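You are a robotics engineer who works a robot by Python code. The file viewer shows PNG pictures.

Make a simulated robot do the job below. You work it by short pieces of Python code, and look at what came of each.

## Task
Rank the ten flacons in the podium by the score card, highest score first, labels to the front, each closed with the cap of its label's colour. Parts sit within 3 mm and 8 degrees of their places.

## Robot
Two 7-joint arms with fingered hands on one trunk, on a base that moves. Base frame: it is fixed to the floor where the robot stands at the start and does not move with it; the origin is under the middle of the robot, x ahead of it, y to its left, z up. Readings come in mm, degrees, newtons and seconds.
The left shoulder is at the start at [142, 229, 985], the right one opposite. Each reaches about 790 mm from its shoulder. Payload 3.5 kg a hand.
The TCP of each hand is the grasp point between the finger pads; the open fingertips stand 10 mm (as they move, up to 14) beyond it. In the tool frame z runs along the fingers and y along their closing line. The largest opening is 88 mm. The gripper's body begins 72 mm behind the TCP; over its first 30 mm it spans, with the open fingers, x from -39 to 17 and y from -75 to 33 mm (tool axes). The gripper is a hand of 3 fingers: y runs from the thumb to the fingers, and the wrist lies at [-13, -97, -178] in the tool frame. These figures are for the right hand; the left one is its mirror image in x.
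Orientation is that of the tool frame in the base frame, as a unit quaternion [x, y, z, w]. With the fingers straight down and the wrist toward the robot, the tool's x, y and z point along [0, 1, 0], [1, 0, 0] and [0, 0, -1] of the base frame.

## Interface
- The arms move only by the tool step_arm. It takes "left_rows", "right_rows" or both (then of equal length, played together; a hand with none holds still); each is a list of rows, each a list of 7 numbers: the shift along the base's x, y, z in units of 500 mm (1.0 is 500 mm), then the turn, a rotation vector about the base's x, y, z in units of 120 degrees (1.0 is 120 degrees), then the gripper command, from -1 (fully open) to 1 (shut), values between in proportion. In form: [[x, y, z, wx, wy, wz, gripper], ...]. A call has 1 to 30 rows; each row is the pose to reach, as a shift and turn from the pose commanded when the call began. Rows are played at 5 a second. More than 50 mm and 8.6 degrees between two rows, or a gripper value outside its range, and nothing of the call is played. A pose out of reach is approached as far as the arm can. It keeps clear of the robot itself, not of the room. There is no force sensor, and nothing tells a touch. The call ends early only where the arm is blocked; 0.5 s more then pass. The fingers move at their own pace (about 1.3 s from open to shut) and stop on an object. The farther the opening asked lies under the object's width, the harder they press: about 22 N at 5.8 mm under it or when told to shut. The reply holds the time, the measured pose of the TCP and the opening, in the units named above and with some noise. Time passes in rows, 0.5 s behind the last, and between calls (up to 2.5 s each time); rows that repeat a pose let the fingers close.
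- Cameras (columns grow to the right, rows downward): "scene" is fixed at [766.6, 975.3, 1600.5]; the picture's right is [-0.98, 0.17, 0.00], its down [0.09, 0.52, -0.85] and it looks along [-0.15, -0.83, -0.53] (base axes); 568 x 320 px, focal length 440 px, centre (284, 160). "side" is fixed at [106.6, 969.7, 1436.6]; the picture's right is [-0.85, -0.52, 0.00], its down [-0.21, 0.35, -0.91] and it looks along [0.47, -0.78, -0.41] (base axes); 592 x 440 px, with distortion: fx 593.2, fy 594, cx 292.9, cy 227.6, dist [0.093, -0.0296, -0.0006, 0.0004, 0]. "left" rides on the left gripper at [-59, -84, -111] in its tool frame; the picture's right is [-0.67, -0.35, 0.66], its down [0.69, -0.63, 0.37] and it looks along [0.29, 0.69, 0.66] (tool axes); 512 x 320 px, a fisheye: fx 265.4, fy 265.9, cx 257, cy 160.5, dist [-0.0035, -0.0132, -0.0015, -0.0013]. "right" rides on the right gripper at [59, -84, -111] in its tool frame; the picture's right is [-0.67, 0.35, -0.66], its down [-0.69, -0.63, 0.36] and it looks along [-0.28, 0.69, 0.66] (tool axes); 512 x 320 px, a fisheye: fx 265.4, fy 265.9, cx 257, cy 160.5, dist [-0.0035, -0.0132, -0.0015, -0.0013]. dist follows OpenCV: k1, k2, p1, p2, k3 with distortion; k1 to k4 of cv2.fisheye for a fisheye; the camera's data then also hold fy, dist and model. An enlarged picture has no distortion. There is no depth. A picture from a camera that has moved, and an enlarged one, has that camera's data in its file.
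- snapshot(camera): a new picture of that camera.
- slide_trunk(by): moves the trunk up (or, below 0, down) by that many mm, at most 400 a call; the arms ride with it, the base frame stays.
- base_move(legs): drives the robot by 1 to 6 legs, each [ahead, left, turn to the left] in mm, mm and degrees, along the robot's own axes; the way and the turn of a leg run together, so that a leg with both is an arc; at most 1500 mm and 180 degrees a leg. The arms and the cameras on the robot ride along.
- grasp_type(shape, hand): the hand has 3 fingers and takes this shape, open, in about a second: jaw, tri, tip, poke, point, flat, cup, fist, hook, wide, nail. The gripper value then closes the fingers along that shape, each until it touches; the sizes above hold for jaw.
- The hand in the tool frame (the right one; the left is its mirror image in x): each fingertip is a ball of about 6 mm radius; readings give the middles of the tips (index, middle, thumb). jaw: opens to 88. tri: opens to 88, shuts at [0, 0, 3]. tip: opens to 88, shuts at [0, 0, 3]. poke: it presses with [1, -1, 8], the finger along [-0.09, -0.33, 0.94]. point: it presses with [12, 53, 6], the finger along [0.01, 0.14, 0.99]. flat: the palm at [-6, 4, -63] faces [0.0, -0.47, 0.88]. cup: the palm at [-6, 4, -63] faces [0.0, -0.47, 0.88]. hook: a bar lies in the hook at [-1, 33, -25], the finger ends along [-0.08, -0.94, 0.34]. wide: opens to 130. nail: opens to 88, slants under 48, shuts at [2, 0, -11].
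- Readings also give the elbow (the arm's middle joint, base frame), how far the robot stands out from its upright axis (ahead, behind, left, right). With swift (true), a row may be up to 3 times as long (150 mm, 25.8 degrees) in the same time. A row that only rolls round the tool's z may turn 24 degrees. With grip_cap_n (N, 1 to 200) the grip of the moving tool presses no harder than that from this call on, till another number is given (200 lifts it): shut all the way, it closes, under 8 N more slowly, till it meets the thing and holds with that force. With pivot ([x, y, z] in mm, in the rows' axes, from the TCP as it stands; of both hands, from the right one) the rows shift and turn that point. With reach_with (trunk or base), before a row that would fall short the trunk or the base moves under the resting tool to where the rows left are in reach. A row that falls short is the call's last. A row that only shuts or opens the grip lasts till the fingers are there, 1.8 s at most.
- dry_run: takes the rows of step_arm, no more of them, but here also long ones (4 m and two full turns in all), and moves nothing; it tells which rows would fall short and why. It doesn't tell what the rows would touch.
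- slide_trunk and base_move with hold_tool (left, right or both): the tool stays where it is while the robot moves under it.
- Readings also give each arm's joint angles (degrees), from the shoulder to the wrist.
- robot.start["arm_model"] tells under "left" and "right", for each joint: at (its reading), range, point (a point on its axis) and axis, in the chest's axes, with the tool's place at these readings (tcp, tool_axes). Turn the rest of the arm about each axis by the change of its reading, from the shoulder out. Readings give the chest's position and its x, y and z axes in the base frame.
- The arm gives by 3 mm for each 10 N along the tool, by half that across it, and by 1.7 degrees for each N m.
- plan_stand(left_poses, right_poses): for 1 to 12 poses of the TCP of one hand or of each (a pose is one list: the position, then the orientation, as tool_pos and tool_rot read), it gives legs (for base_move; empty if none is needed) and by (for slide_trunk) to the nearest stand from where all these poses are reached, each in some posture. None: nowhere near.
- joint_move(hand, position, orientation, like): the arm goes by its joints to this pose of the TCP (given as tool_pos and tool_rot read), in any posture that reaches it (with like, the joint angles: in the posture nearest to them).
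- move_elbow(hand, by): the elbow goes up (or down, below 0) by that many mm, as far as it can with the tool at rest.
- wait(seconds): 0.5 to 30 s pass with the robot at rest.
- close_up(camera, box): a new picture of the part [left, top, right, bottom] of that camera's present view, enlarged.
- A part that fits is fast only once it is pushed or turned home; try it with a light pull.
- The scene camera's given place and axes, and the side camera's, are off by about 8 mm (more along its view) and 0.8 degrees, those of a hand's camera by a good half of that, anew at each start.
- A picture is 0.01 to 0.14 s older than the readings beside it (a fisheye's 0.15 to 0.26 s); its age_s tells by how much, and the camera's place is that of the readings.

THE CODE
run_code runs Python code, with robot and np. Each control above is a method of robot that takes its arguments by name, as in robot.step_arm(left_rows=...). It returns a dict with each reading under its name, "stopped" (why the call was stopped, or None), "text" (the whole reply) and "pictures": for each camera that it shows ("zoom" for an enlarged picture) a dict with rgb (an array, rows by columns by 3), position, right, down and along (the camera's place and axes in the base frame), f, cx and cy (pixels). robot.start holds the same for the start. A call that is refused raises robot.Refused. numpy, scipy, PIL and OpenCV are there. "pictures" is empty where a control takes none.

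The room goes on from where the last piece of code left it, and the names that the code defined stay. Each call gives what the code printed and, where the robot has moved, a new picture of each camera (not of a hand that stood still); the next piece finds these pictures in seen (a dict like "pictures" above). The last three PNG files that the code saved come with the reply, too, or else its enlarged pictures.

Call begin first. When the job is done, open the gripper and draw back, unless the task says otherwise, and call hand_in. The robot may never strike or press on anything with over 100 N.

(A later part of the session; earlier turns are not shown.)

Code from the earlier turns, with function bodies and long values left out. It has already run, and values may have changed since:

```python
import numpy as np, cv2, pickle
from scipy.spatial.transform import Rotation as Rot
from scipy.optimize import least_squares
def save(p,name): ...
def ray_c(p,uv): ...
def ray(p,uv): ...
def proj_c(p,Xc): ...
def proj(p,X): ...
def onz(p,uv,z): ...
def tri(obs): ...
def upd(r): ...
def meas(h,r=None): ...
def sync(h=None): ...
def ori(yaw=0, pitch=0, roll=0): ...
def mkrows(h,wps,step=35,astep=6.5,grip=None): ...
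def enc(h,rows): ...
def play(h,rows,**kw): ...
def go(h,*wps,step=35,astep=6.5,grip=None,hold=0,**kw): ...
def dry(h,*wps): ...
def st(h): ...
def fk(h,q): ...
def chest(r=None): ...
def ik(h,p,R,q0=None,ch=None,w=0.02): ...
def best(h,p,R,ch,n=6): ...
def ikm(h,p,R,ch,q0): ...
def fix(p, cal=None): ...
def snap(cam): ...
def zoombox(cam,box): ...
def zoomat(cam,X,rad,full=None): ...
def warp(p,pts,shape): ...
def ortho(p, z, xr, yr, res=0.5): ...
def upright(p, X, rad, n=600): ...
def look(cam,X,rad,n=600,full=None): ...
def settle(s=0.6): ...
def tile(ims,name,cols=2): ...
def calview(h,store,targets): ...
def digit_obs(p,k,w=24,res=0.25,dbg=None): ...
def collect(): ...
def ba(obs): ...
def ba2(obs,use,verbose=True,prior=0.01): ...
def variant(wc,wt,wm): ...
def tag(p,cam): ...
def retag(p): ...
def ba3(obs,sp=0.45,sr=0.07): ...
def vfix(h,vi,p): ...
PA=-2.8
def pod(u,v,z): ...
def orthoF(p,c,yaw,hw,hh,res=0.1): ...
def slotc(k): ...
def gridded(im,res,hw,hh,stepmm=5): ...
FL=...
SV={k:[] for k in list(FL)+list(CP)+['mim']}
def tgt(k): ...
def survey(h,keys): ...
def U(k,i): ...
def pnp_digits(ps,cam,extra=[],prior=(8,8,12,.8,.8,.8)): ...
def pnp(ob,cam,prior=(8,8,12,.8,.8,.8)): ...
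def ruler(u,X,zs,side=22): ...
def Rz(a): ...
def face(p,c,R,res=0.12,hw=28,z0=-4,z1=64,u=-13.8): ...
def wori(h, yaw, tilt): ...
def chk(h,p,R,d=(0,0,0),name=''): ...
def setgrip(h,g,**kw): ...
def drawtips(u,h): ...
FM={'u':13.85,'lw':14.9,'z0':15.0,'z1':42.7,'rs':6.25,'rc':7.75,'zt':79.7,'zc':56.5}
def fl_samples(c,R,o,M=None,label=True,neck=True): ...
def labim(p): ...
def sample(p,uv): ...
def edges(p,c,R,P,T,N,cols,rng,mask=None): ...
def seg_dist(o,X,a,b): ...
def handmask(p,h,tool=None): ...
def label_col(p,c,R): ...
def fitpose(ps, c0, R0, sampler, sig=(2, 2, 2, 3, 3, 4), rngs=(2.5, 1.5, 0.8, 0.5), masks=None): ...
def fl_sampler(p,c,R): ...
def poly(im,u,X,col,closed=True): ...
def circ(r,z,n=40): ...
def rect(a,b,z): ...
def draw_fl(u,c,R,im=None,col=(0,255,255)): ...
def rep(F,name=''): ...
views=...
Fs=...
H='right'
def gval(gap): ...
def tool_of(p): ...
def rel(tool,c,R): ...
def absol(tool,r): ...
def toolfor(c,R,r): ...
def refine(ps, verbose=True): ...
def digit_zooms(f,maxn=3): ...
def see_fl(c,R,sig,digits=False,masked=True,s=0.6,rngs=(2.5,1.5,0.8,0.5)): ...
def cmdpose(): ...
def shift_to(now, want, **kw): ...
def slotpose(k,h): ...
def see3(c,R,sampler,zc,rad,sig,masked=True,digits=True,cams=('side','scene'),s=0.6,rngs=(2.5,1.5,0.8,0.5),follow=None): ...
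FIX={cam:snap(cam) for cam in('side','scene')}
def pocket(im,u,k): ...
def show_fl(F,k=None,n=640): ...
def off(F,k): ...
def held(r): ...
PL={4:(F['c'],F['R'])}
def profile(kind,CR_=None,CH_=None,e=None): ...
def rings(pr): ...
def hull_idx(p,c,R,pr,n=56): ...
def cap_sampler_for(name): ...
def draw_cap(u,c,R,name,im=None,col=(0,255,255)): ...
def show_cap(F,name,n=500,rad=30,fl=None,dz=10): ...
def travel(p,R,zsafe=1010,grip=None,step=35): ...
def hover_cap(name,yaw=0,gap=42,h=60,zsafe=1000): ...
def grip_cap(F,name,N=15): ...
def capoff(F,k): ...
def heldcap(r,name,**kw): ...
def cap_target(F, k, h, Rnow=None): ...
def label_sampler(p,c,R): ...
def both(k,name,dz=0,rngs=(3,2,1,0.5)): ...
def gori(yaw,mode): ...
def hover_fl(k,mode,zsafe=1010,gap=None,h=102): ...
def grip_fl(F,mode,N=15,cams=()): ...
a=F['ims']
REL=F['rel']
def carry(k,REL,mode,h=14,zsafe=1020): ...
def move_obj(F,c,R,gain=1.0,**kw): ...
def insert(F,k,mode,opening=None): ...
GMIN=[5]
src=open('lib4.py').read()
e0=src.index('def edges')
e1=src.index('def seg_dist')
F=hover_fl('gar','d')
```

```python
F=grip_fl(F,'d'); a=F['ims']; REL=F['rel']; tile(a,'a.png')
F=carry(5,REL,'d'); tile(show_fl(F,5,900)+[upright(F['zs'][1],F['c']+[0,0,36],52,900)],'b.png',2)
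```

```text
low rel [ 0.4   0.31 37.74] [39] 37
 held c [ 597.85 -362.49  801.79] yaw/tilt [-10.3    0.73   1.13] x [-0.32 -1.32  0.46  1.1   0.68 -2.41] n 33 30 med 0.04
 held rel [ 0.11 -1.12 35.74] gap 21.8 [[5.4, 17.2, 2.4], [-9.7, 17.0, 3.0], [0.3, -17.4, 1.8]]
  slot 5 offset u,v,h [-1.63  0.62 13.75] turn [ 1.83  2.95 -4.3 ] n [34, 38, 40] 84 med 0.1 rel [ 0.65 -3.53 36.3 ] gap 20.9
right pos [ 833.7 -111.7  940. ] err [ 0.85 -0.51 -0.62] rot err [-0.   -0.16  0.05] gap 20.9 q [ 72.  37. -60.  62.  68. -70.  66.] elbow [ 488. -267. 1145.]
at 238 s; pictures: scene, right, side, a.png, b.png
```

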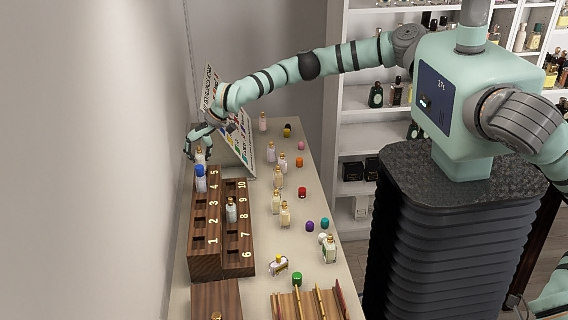

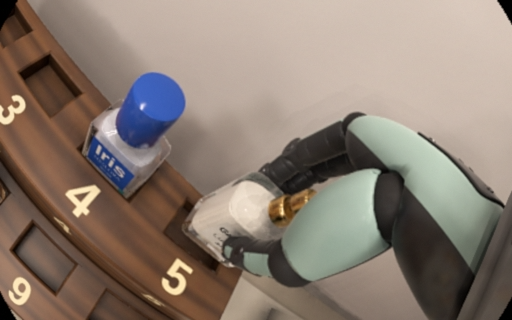

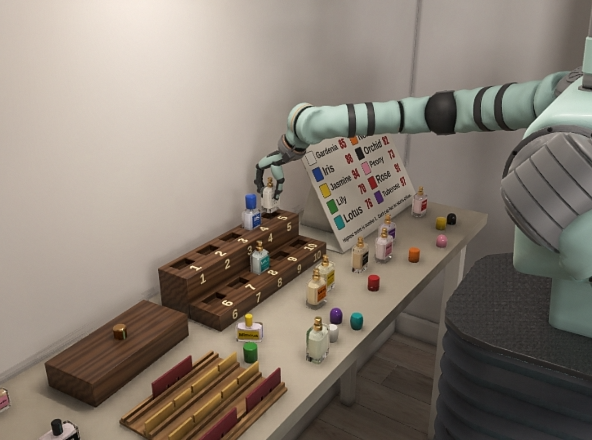

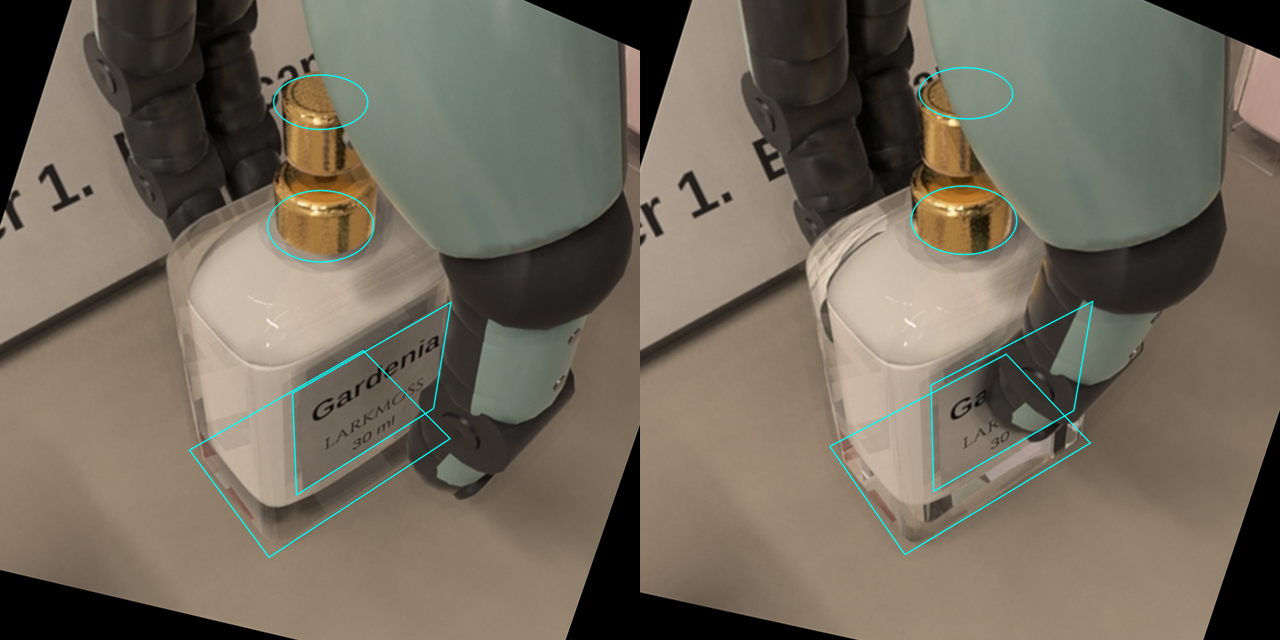

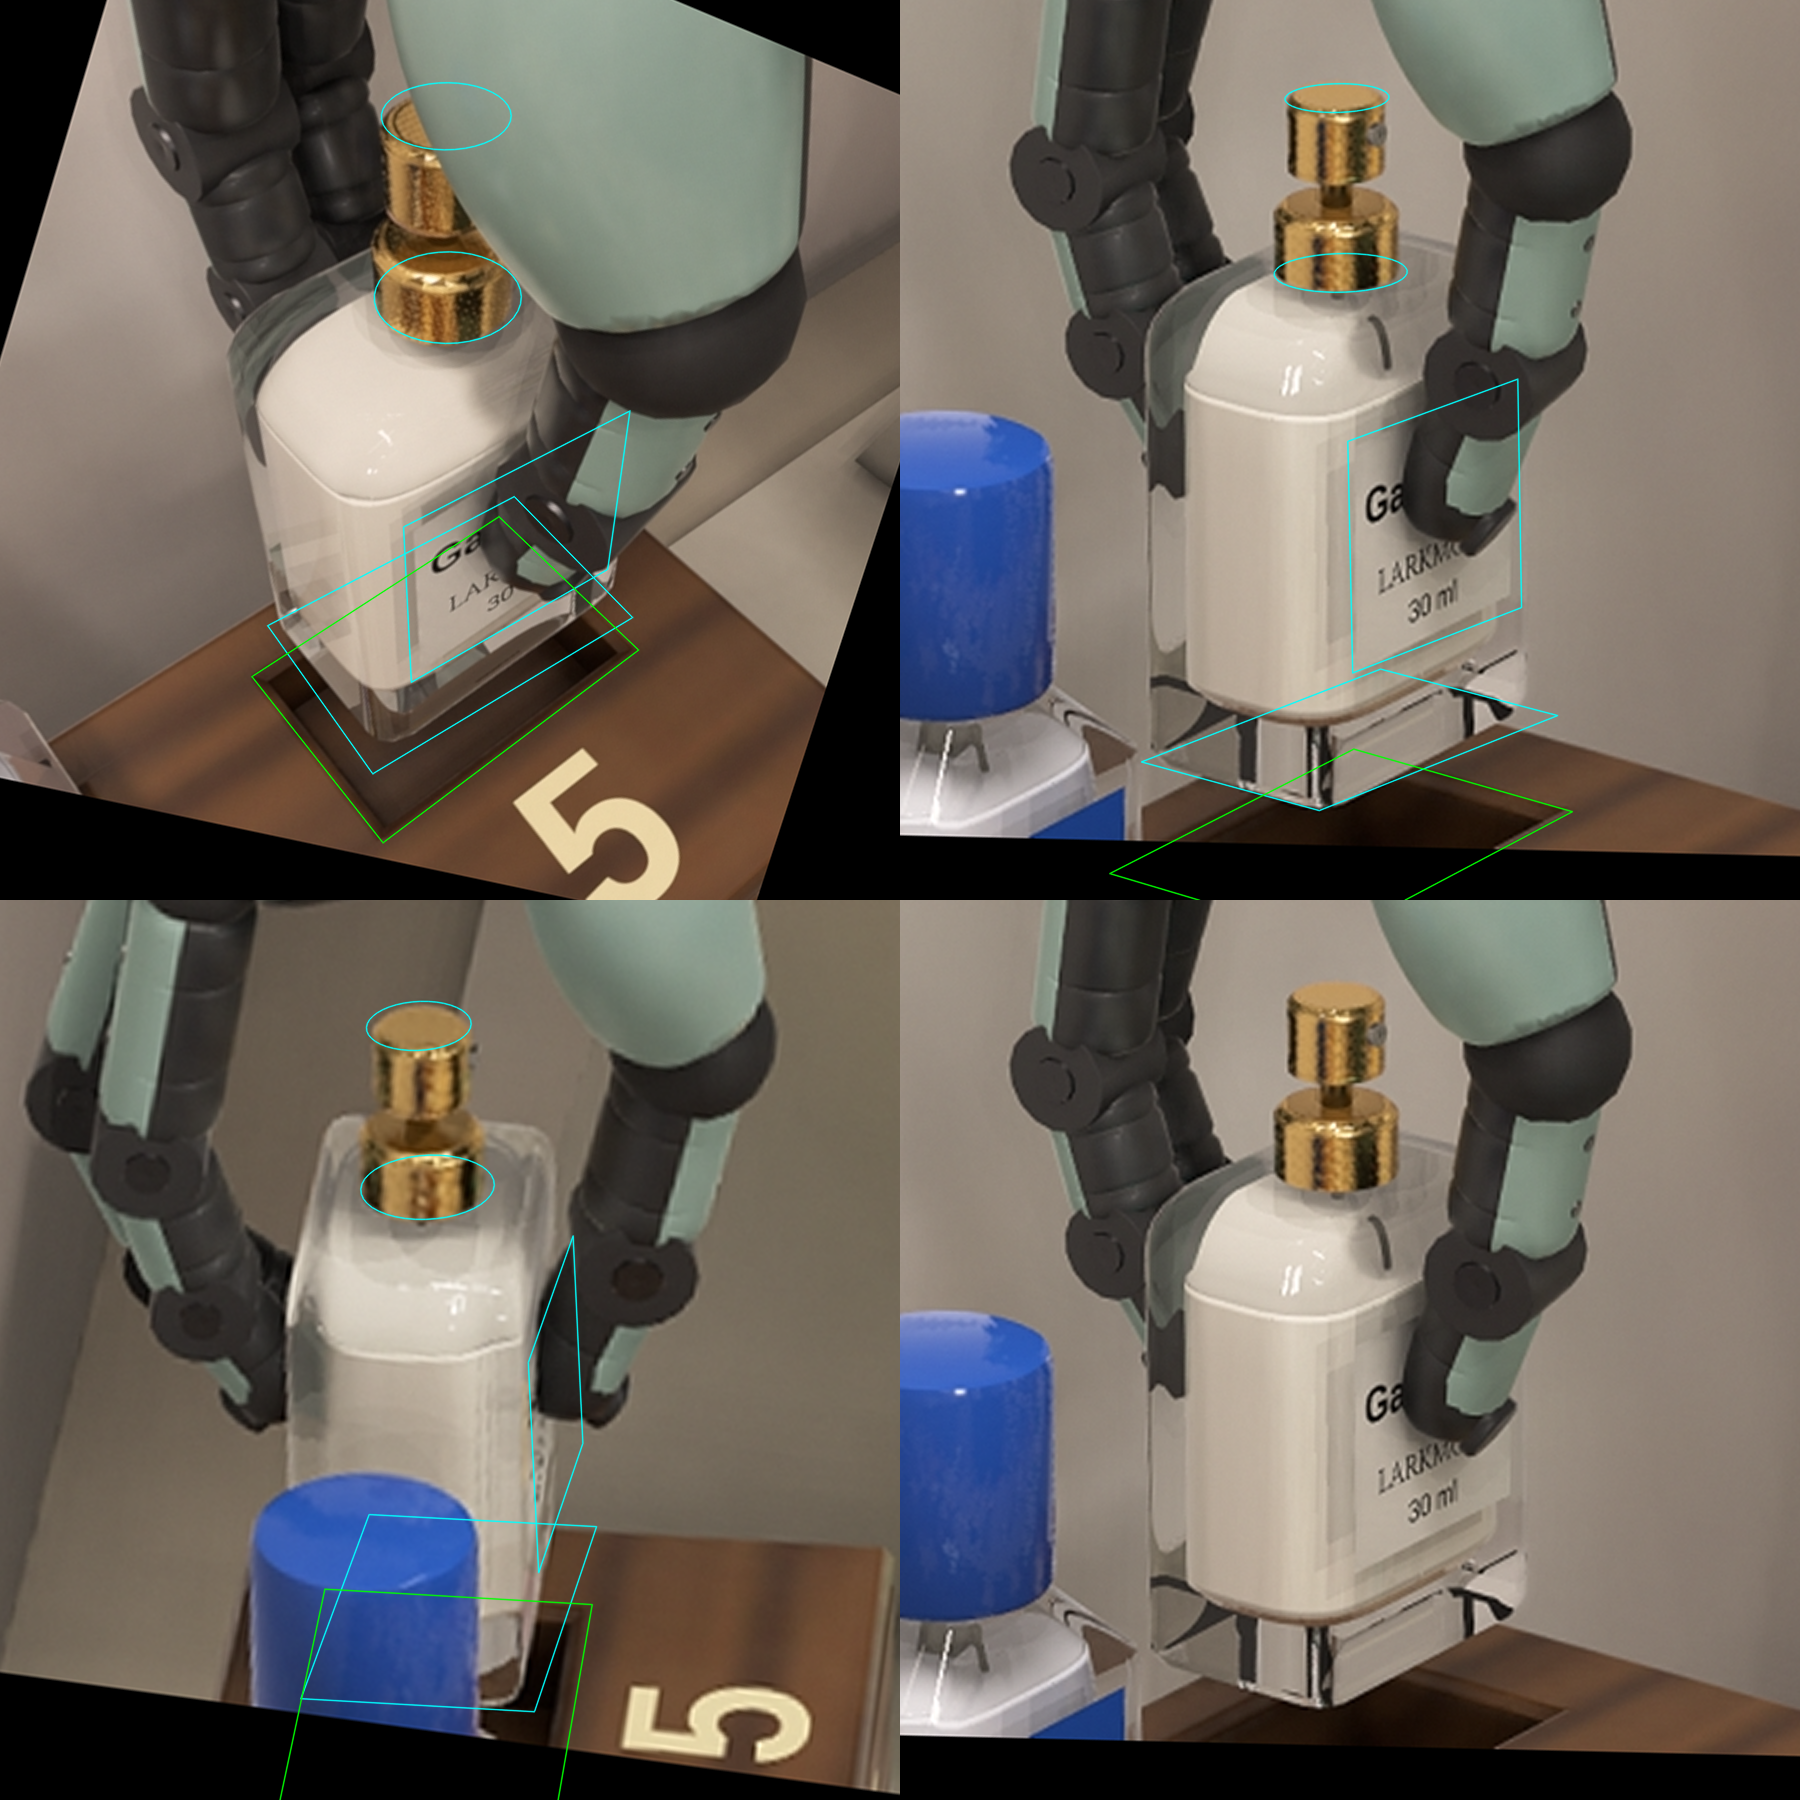

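```python
def face2(p,c,R,v0,v1,z0,z1,res=0.1):
    vs=np.arange(v0,v1-1e-6,-res); zs=np.arange(z1,z0-1e-6,-res); Z,V=np.meshgrid(zs,vs,indexing='ij')
    return warp(p,R.apply(np.c_[np.full(Z.size,-FM['u']),V.ravel(),Z.ravel()])+c,Z.shape)
def hp(im):
    g=cv2.cvtColor(im,cv2.COLOR_RGB2GRAY).astype(np.float32); return cv2.GaussianBlur(g,(0,0),2)-cv2.GaussianBlur(g,(0,0),15)
def match(big,tpl):
    m=cv2.matchTemplate(big,tpl,cv2.TM_CCOEFF_NORMED); _,mx,_,(x,y)=cv2.minMaxLoc(m); return x,y,mx
jn=[i for i,(k,p) in enumerate(views) if k=='ner'][0]
ref=face2(views[jn][1],Fs[jn]['c'],Fs[jn]['R'],20,-20,10,48)
t30=hp(ref)[260:320,135:265]
out=[ref]; TPL=None
for i in (3,1):
    p=fix(SV['gar'][i]); c=np.array([598.3,-361.8,800.8]); R=Rz(-6.3)
    for it in range(2):
        im=face2(p,c,R,20,-20,10,48); x,y,mx=match(hp(im),t30); dv,dz=-(x-135)*0.1,-(y-260)*0.1; print(i,dv,dz,mx); c=c+R.apply([0,dv,dz])
    out.append(face2(p,c,R,20,-20,10,48))
tile([cv2.resize(o,None,fx=1.5,fy=1.5) for o in out],'a.png',3)
```

```text
3 -0.6000000000000001 -0.8 0.9682120680809021
3 0.0 0.0 0.9682062864303589
1 -0.2 -0.4 0.9681248664855957
1 0.0 0.0 0.9681248068809509
at 238 s; pictures: a.png
```

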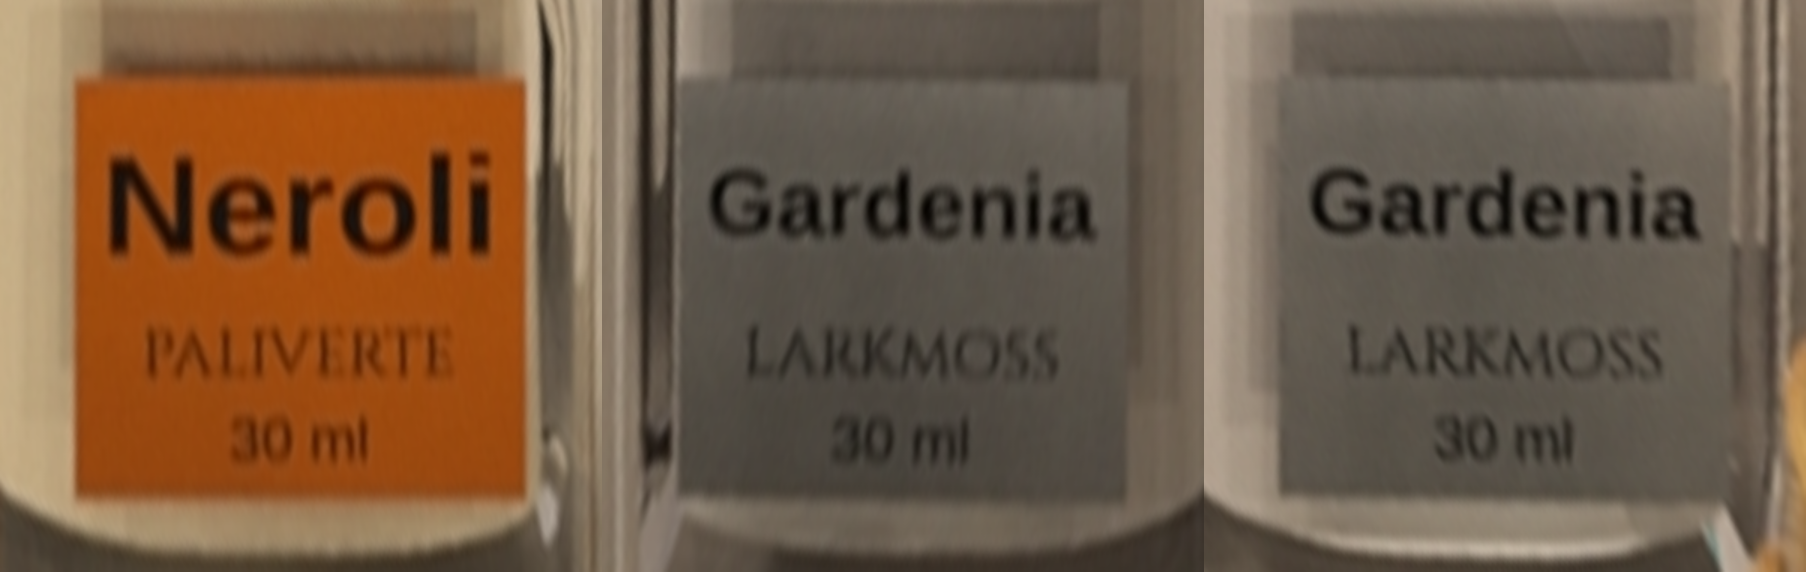

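```python
GT=hp(out[2]); GP=[(66,130,105,165),(135,200,105,165),(200,265,105,165),(270,335,105,165),(92,165,212,256),(165,235,212,256),(235,310,212,256),(150,200,272,314),(205,252,272,314)]
TEXT=[False]
def text_marks(p,c,R,rg):
    oc=R.inv().apply(np.array(p['position'])-c)
    if oc[0]>-FM['u']-0.25*np.linalg.norm(oc): return []
    im=hp(face2(p,c,R,20,-20,10,48)); m=int(min(45,max(12,rg*18))); o=[]
    for x0,x1,y0,y1 in GP:
        x,y,mx=match(im[y0-m:y1+m,x0-m:x1+m],GT[y0:y1,x0:x1])
        if mx>0.72:
            xc,yc=(x0+x1-1)/2,(y0+y1-1)/2; P=np.array([-FM['u'],20-xc*0.1,48-yc*0.1]); Q=P+[0,-(x-m)*0.1,-(y-m)*0.1]
            X=R.apply(Q)+c; o.append((P,proj(p,X)[0],np.linalg.norm(proj(p,X+R.apply([0,0.7,0.7]))[0]-proj(p,X)[0])))
    return o
def fitpose(ps,c0,R0,sampler,sig=(2,2,2,3,3,4),rngs=(2.5,1.5,0.8,0.5),masks=None):
    x=np.zeros(6); sig=np.array(sig,float); c0=np.array(c0,float); txt=TEXT[0] and sampler in (fl_sampler,label_sampler)
    pose=lambda x:(c0+R0.apply(x[:3]),R0*Rot.from_rotvec(np.radians(x[3:])))
    for rg in rngs:
        c,R=pose(x); D=[]
        for i,p in enumerate(ps):
            P,T,N,cols,wt=sampler(p,c,R); q,n,pm,ok=edges(p,c,R,P,T,N,cols,rg,masks[i] if masks else None)
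            if txt: ok=ok&np.array([k is None for k in cols])
            d=[P[ok],q[ok],n[ok],pm[ok],wt[ok]]
            if txt:
                for Pm,qm,s_ in text_marks(p,c,R,rg):
                    for nn in ([1,0],[0,1]):
                        for _ in range(3): d=[np.r_[a,[b]] for a,b in zip(d,(Pm,qm,nn,s_,1.0))]
            D.append((p,*d))
        def res(x):
            c,R=pose(x); return np.concatenate([((proj(p,R.apply(P)+c)-q)*n).sum(1)/pm*wt for p,P,q,n,pm,wt in D if len(P)])
        sc=max(0.12,rg*0.2)
        def f(x):
            r=res(x)/sc; return np.r_[np.sign(r)*np.sqrt(np.log1p(r**2))*0.6,x/sig]
        x=least_squares(f,x).x
    r=res(x); c,R=pose(x)
    return {'c':c,'R':R,'x':x,'n':len(r),'inl':int((np.abs(r)<0.25).sum()),'med':np.median(np.abs(r)),'D':D}
FM0=dict(FM)
def use(k):
    FM.update(FM0); TEXT[0]=(k=='gar'); GMIN[0]=5
    if k in SMALL: FM.update(rs=5.65,rc=7.25)
SMALL={'gar','lot'}; use('gar')
REL=(np.array([0.,-1.3,37]),ori(0).inv()*Rz(-0.5))
F=held(REL); off(F,5); F=held(F['rel']); off(F,5); tile(show_fl(F,5,900),'b.png',2)
```

```text
slot 5 offset u,v,h [ 1.46 -1.23 13.96] turn [-0.39 -0.02  0.05] n [33, 64, 26] 117 med 0.04 rel [-1.21 -0.55 36.24] gap 20.9
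  slot 5 offset u,v,h [ 1.6  -1.17 14.19] turn [-0.56 -0.27  0.26] n [32, 64, 24] 112 med 0.07 rel [-1.18 -0.4  35.98] gap 20.9
at 239 s; pictures: scene, side, b.png
```

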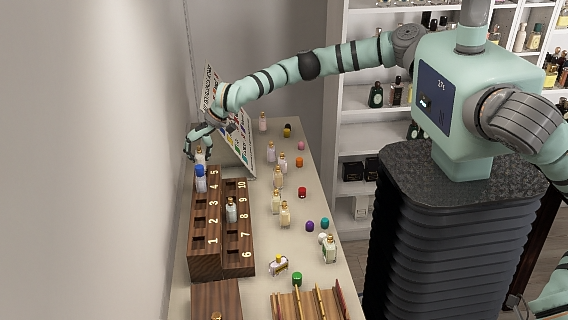

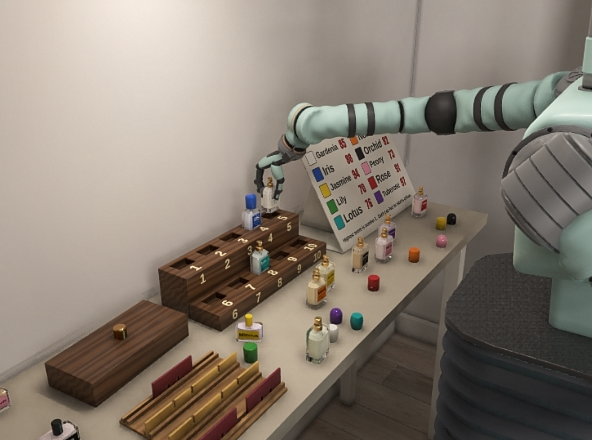

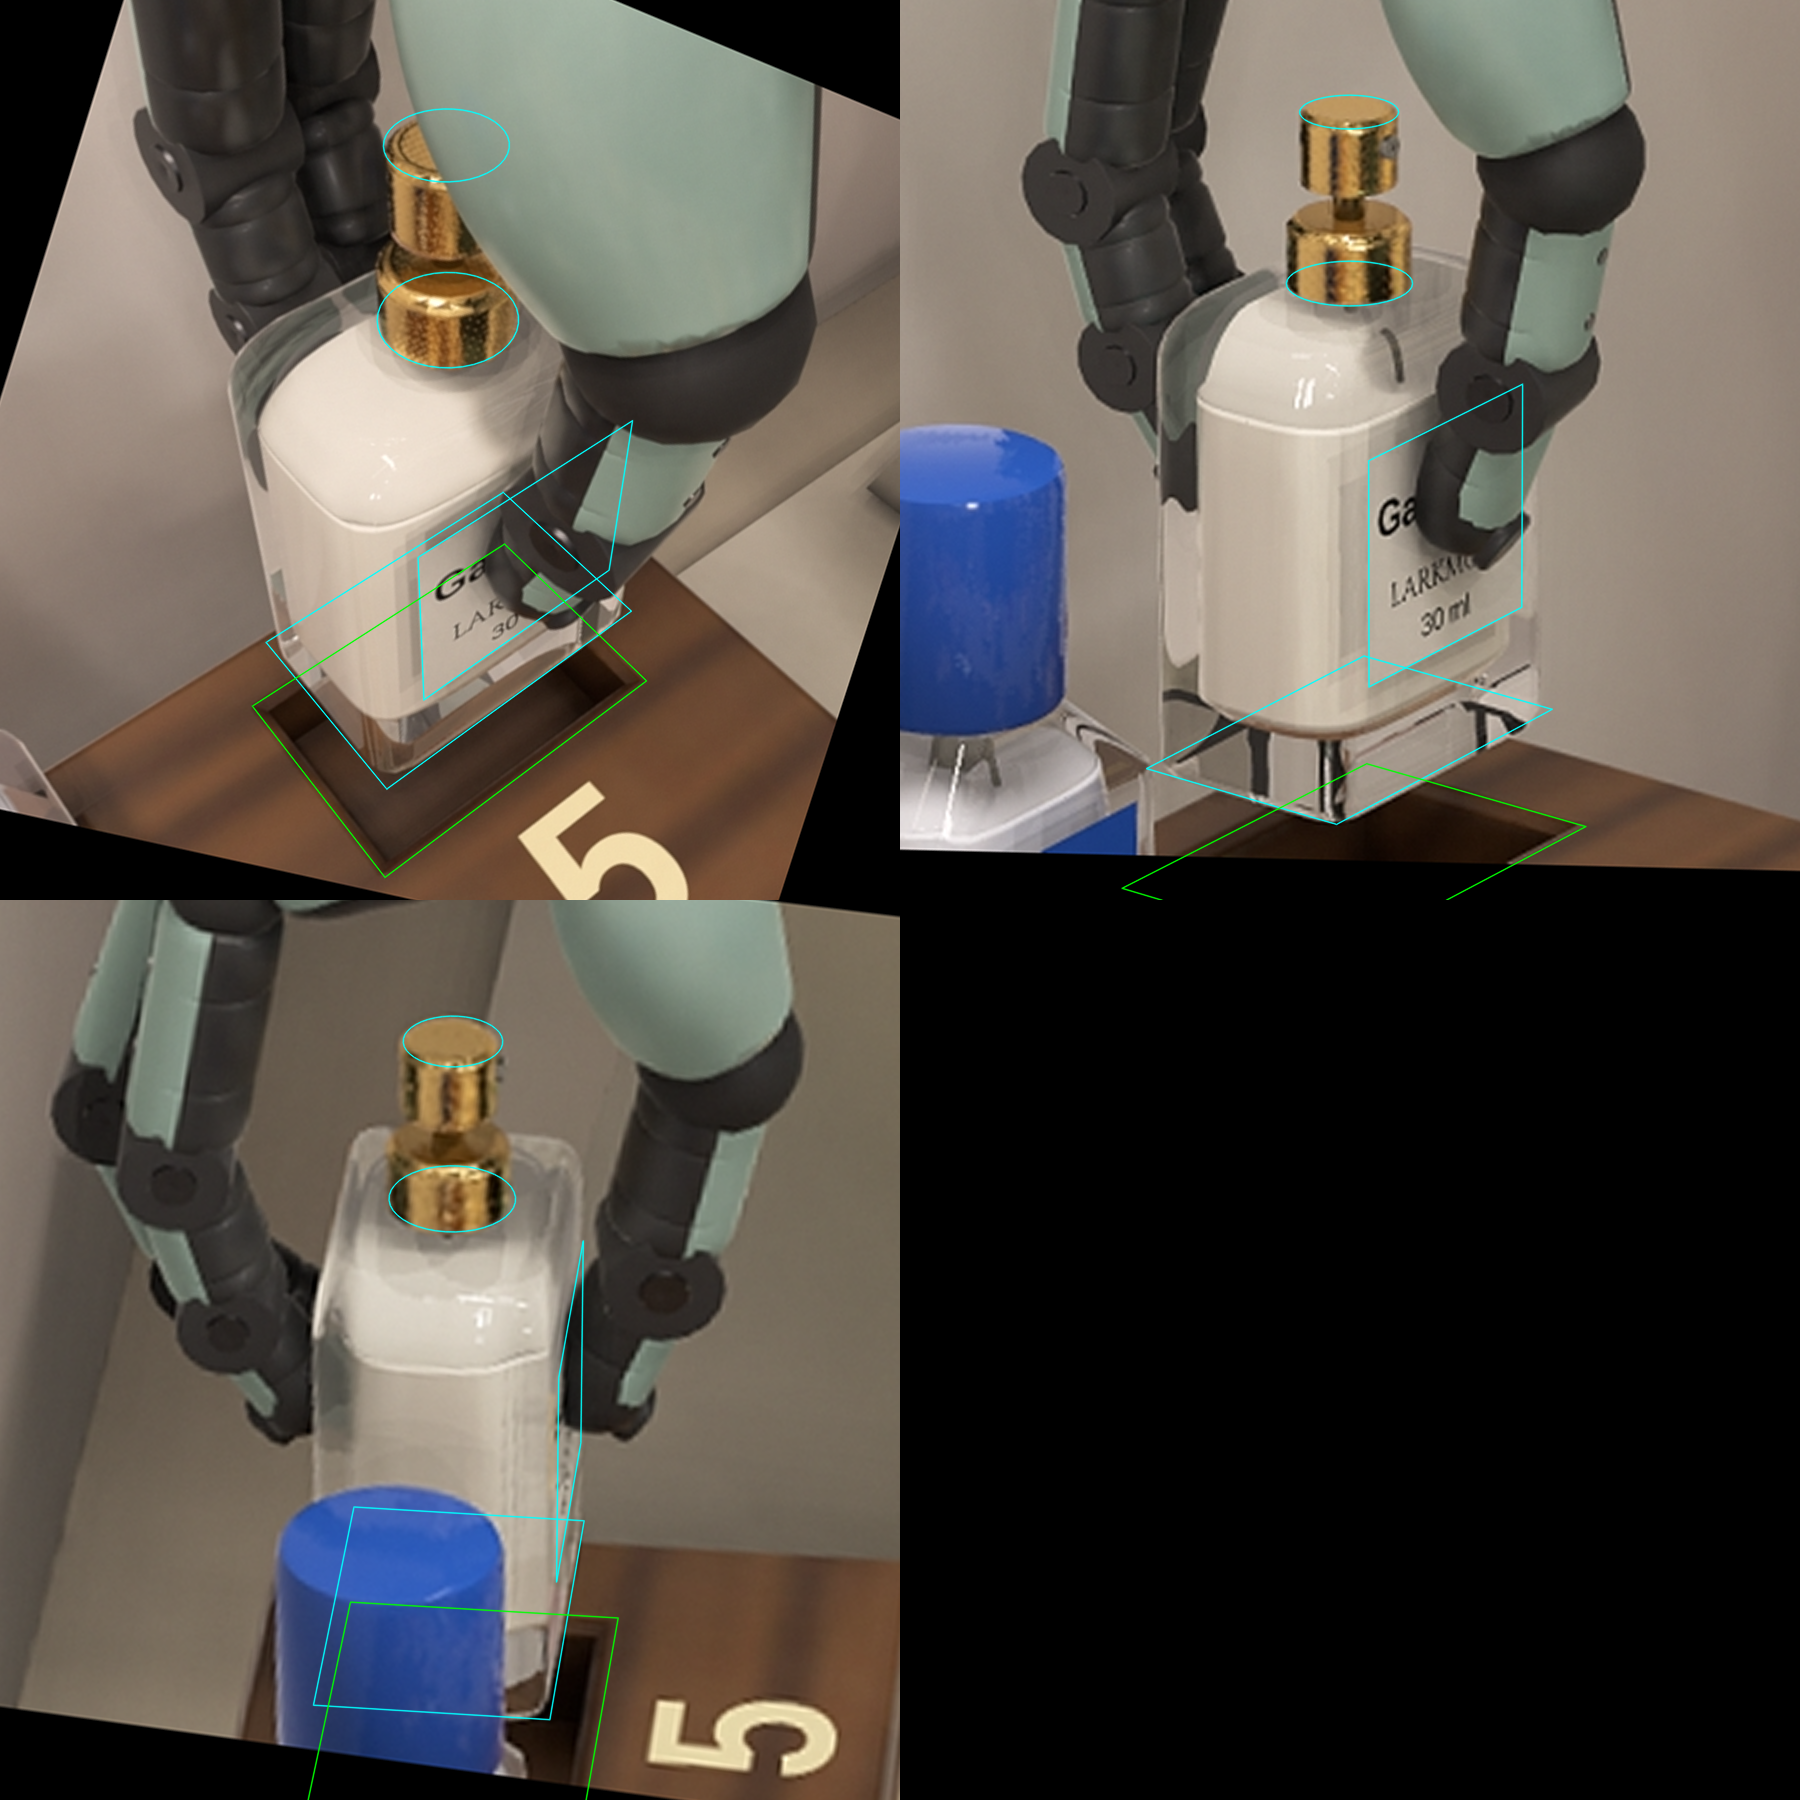

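```python
F=insert(F,5,'d')
```

```text
slot 5 offset u,v,h [ 1.07 -1.02  2.7 ] turn [-0.28 -0.43 -0.52] n [34, 64, 26] 116 med 0.05 rel [-1.36  0.08 36.19] gap 20.9
  slot 5 offset u,v,h [-0.73  0.23  3.83] turn [-0.09  0.32  0.07] n [33, 64, 23] 116 med 0.04 rel [-1.35 -0.4  36.02] gap 20.9
  slot 5 offset u,v,h [-0.29  0.94 -5.03] turn [-0.02  0.25  0.39] n [32, 64, 24] 117 med 0.06 rel [-1.21 -0.29 36.03] gap 20.9
  slot 5 offset u,v,h [ -0.32  -0.18 -12.87] turn [-0.   -0.18  0.37] n [31, 58, 23] 108 med 0.06 rel [-1.48 -0.14 35.75] gap 21.0
placed:
  slot 5 offset u,v,h [ -0.43  -0.27 -12.77] turn [-0.07 -0.13  0.16] n [87, 86, 31] 204 med 0.07 rel [ -1.39   0.63 106.45] gap 40.7
at 249 s; pictures: scene, right, side, b.png
```

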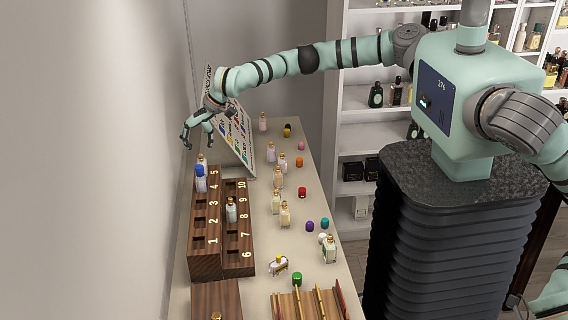

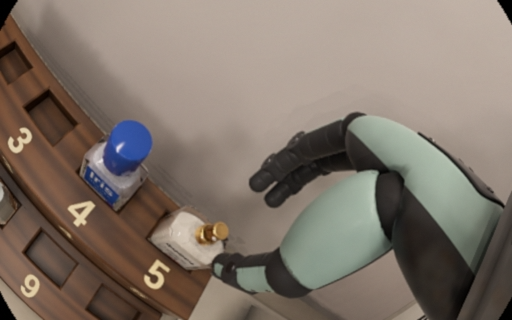

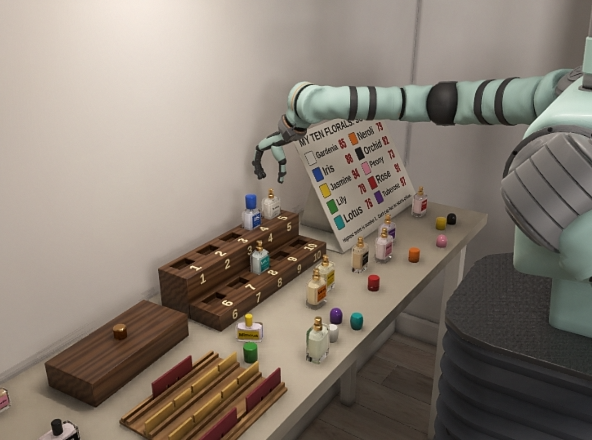

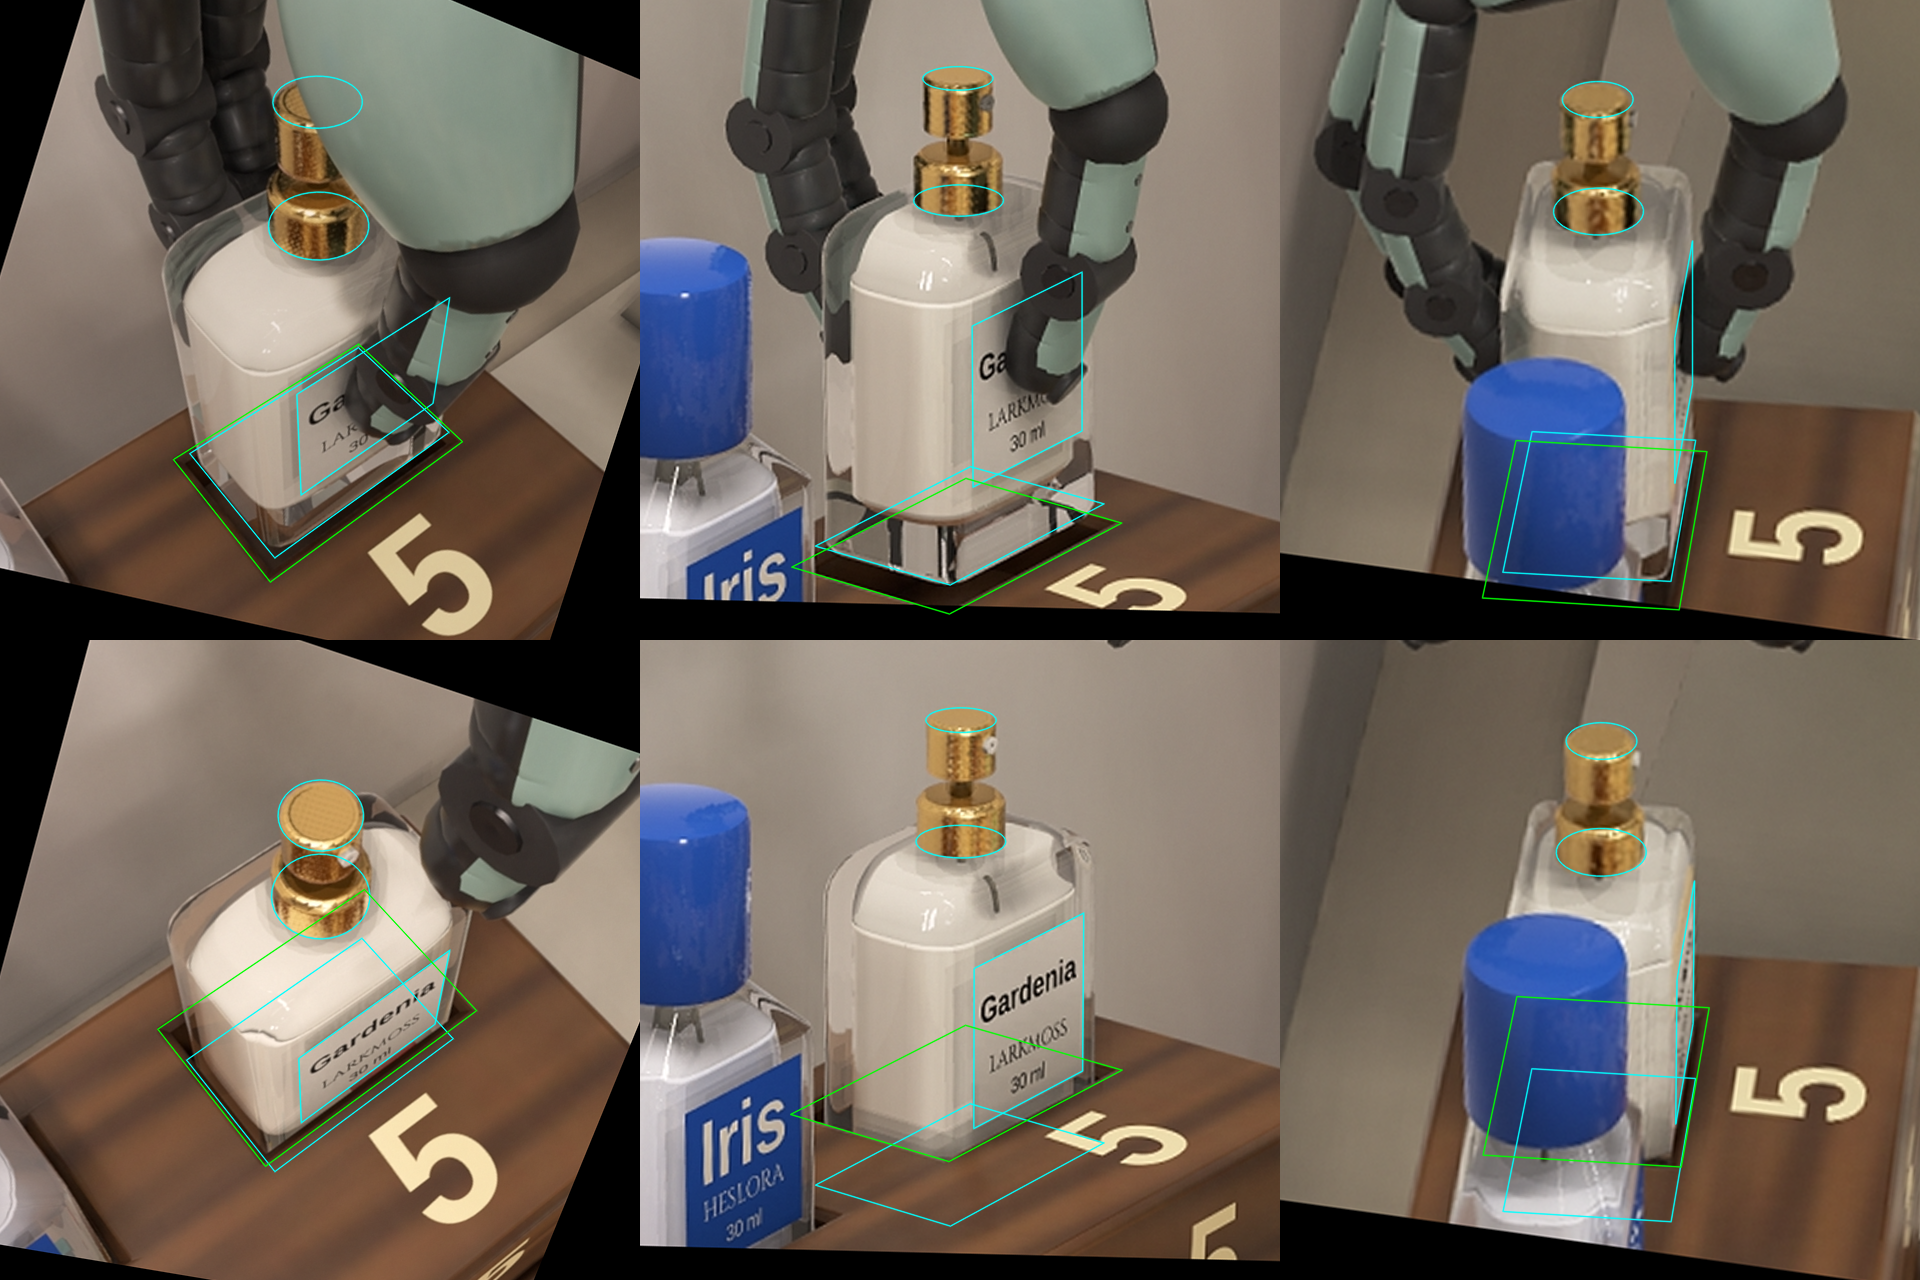

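```python
use('ros'); F=hover_fl('ros','d',zsafe=1020,gap=42); tile(show_fl(F)+[look('scene',F['c']+[0,0,70],110,640,FIX['scene'])],'a.png')
f=F['f']; print([onz(fix(SV['ros'][0]),uv,803) for uv in []])
im=orthoF(fix(SV['ros'][0]),np.r_[FL['ros'][:2],803],0,50,55,0.2); save(gridded(im,0.2,50,55),'b.png')
```

```text
ros c [ 604.78 -499.06  800.63] yaw/tilt [-7.78 -0.02 -0.02] x [-0.95 -0.06 -0.17 -0.02 -0.02 -0.18] n 89 89 med 0.03
 hover rel [  0.36   0.23 101.23]
right pos [ 604.8 -499.9  901.9] err [-1.06 -1.77 -0.9 ] rot err [0.01 0.16 0.06] gap 42.0 q [ 35.  96. -62.  87.  97. -25.  21.] elbow [ 263. -464. 1229.]
[]
at 255 s; pictures: scene, right, side, a.png, b.png
```

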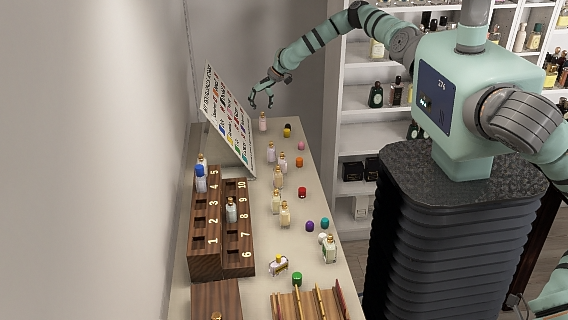

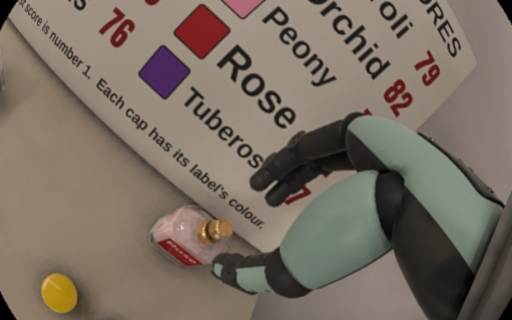

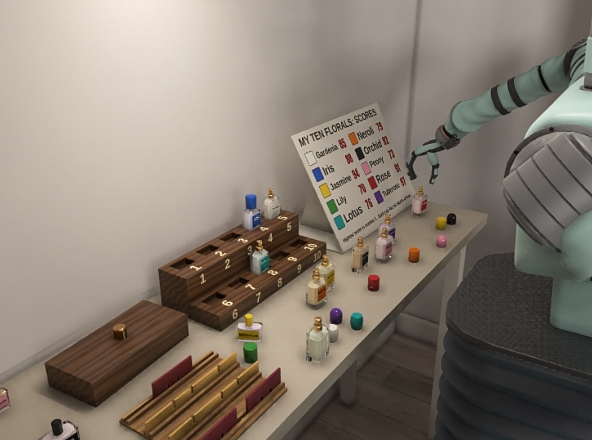

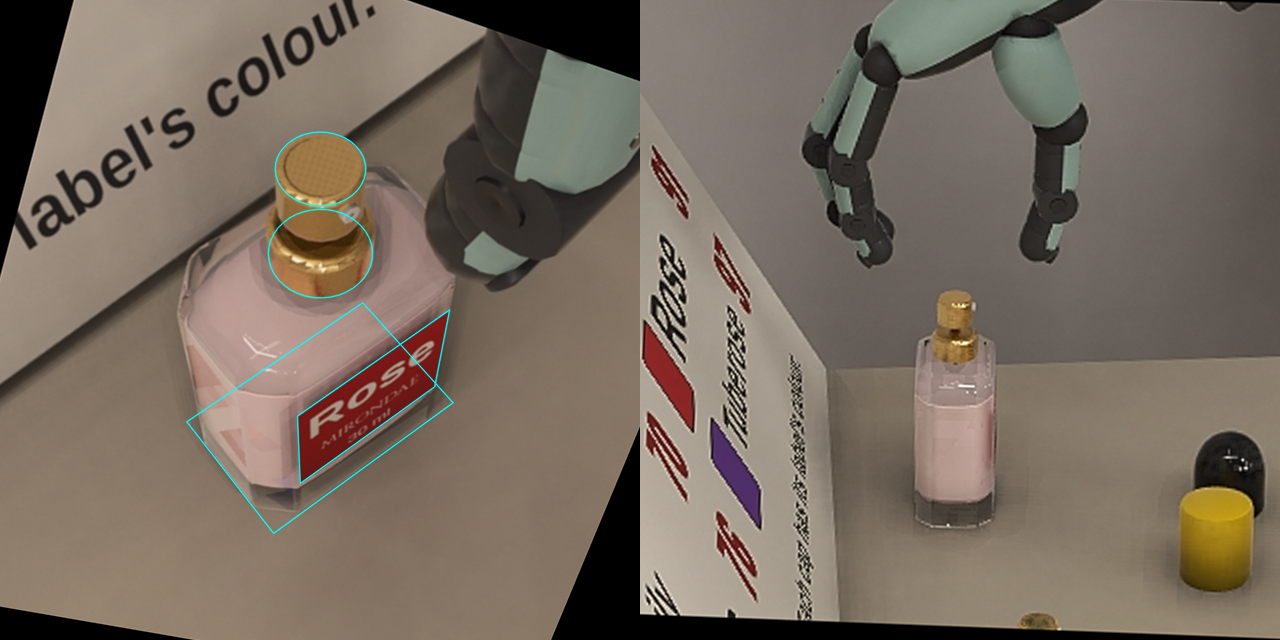

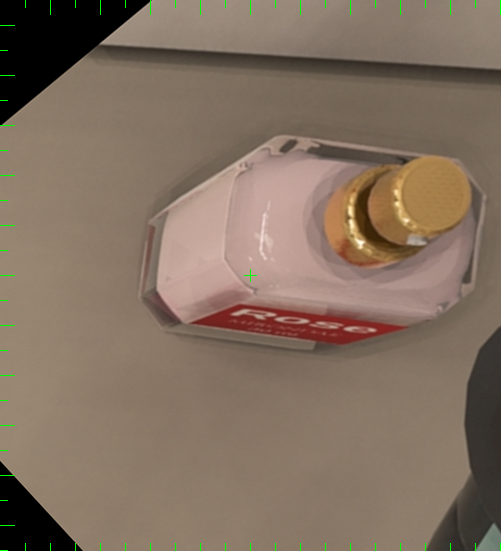

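```python
F=grip_fl(F,'d'); a=F['ims']; REL=F['rel']; tile(a,'a.png')
F=carry(3,REL,'d',zsafe=1030); F=held(F['rel']); off(F,3); tile(show_fl(F,3),'b.png',3)
```

```text
low rel [-1.8  -1.21 37.11] [49] 49
 held c [ 604.86 -499.33  801.17] yaw/tilt [-5.41  0.13 -0.04] x [-0.69 -0.81  0.04 -0.04  0.11  2.74] n 21 21 med 0.06
 held rel [-1.9  -1.64 36.98] gap 22.5 [[4.9, 15.6, 3.2], [-9.4, 17.2, 2.8], [-0.5, -17.9, 2.2]]
  slot 3 offset u,v,h [ 2.06  1.14 14.42] turn [ 0.27 -0.37 -1.3 ] n [18, 70, 32] 119 med 0.04 rel [-1.37 -0.95 37.37] gap 22.6
right pos [841.3  37.6 942.4] err [ 0.62 -0.61  0.53] rot err [-0.   -0.16  0.21] gap 22.6 q [ 82.  14. -65.  39.  66. -69.  71.] elbow [ 505. -129. 1155.]
  slot 3 offset u,v,h [ 1.99  1.1  14.5 ] turn [ 0.25 -0.38 -1.36] n [18, 70, 32] 120 med 0.03 rel [-1.37 -1.04 37.33] gap 22.6
at 273 s; pictures: scene, right, side, a.png, b.png
```

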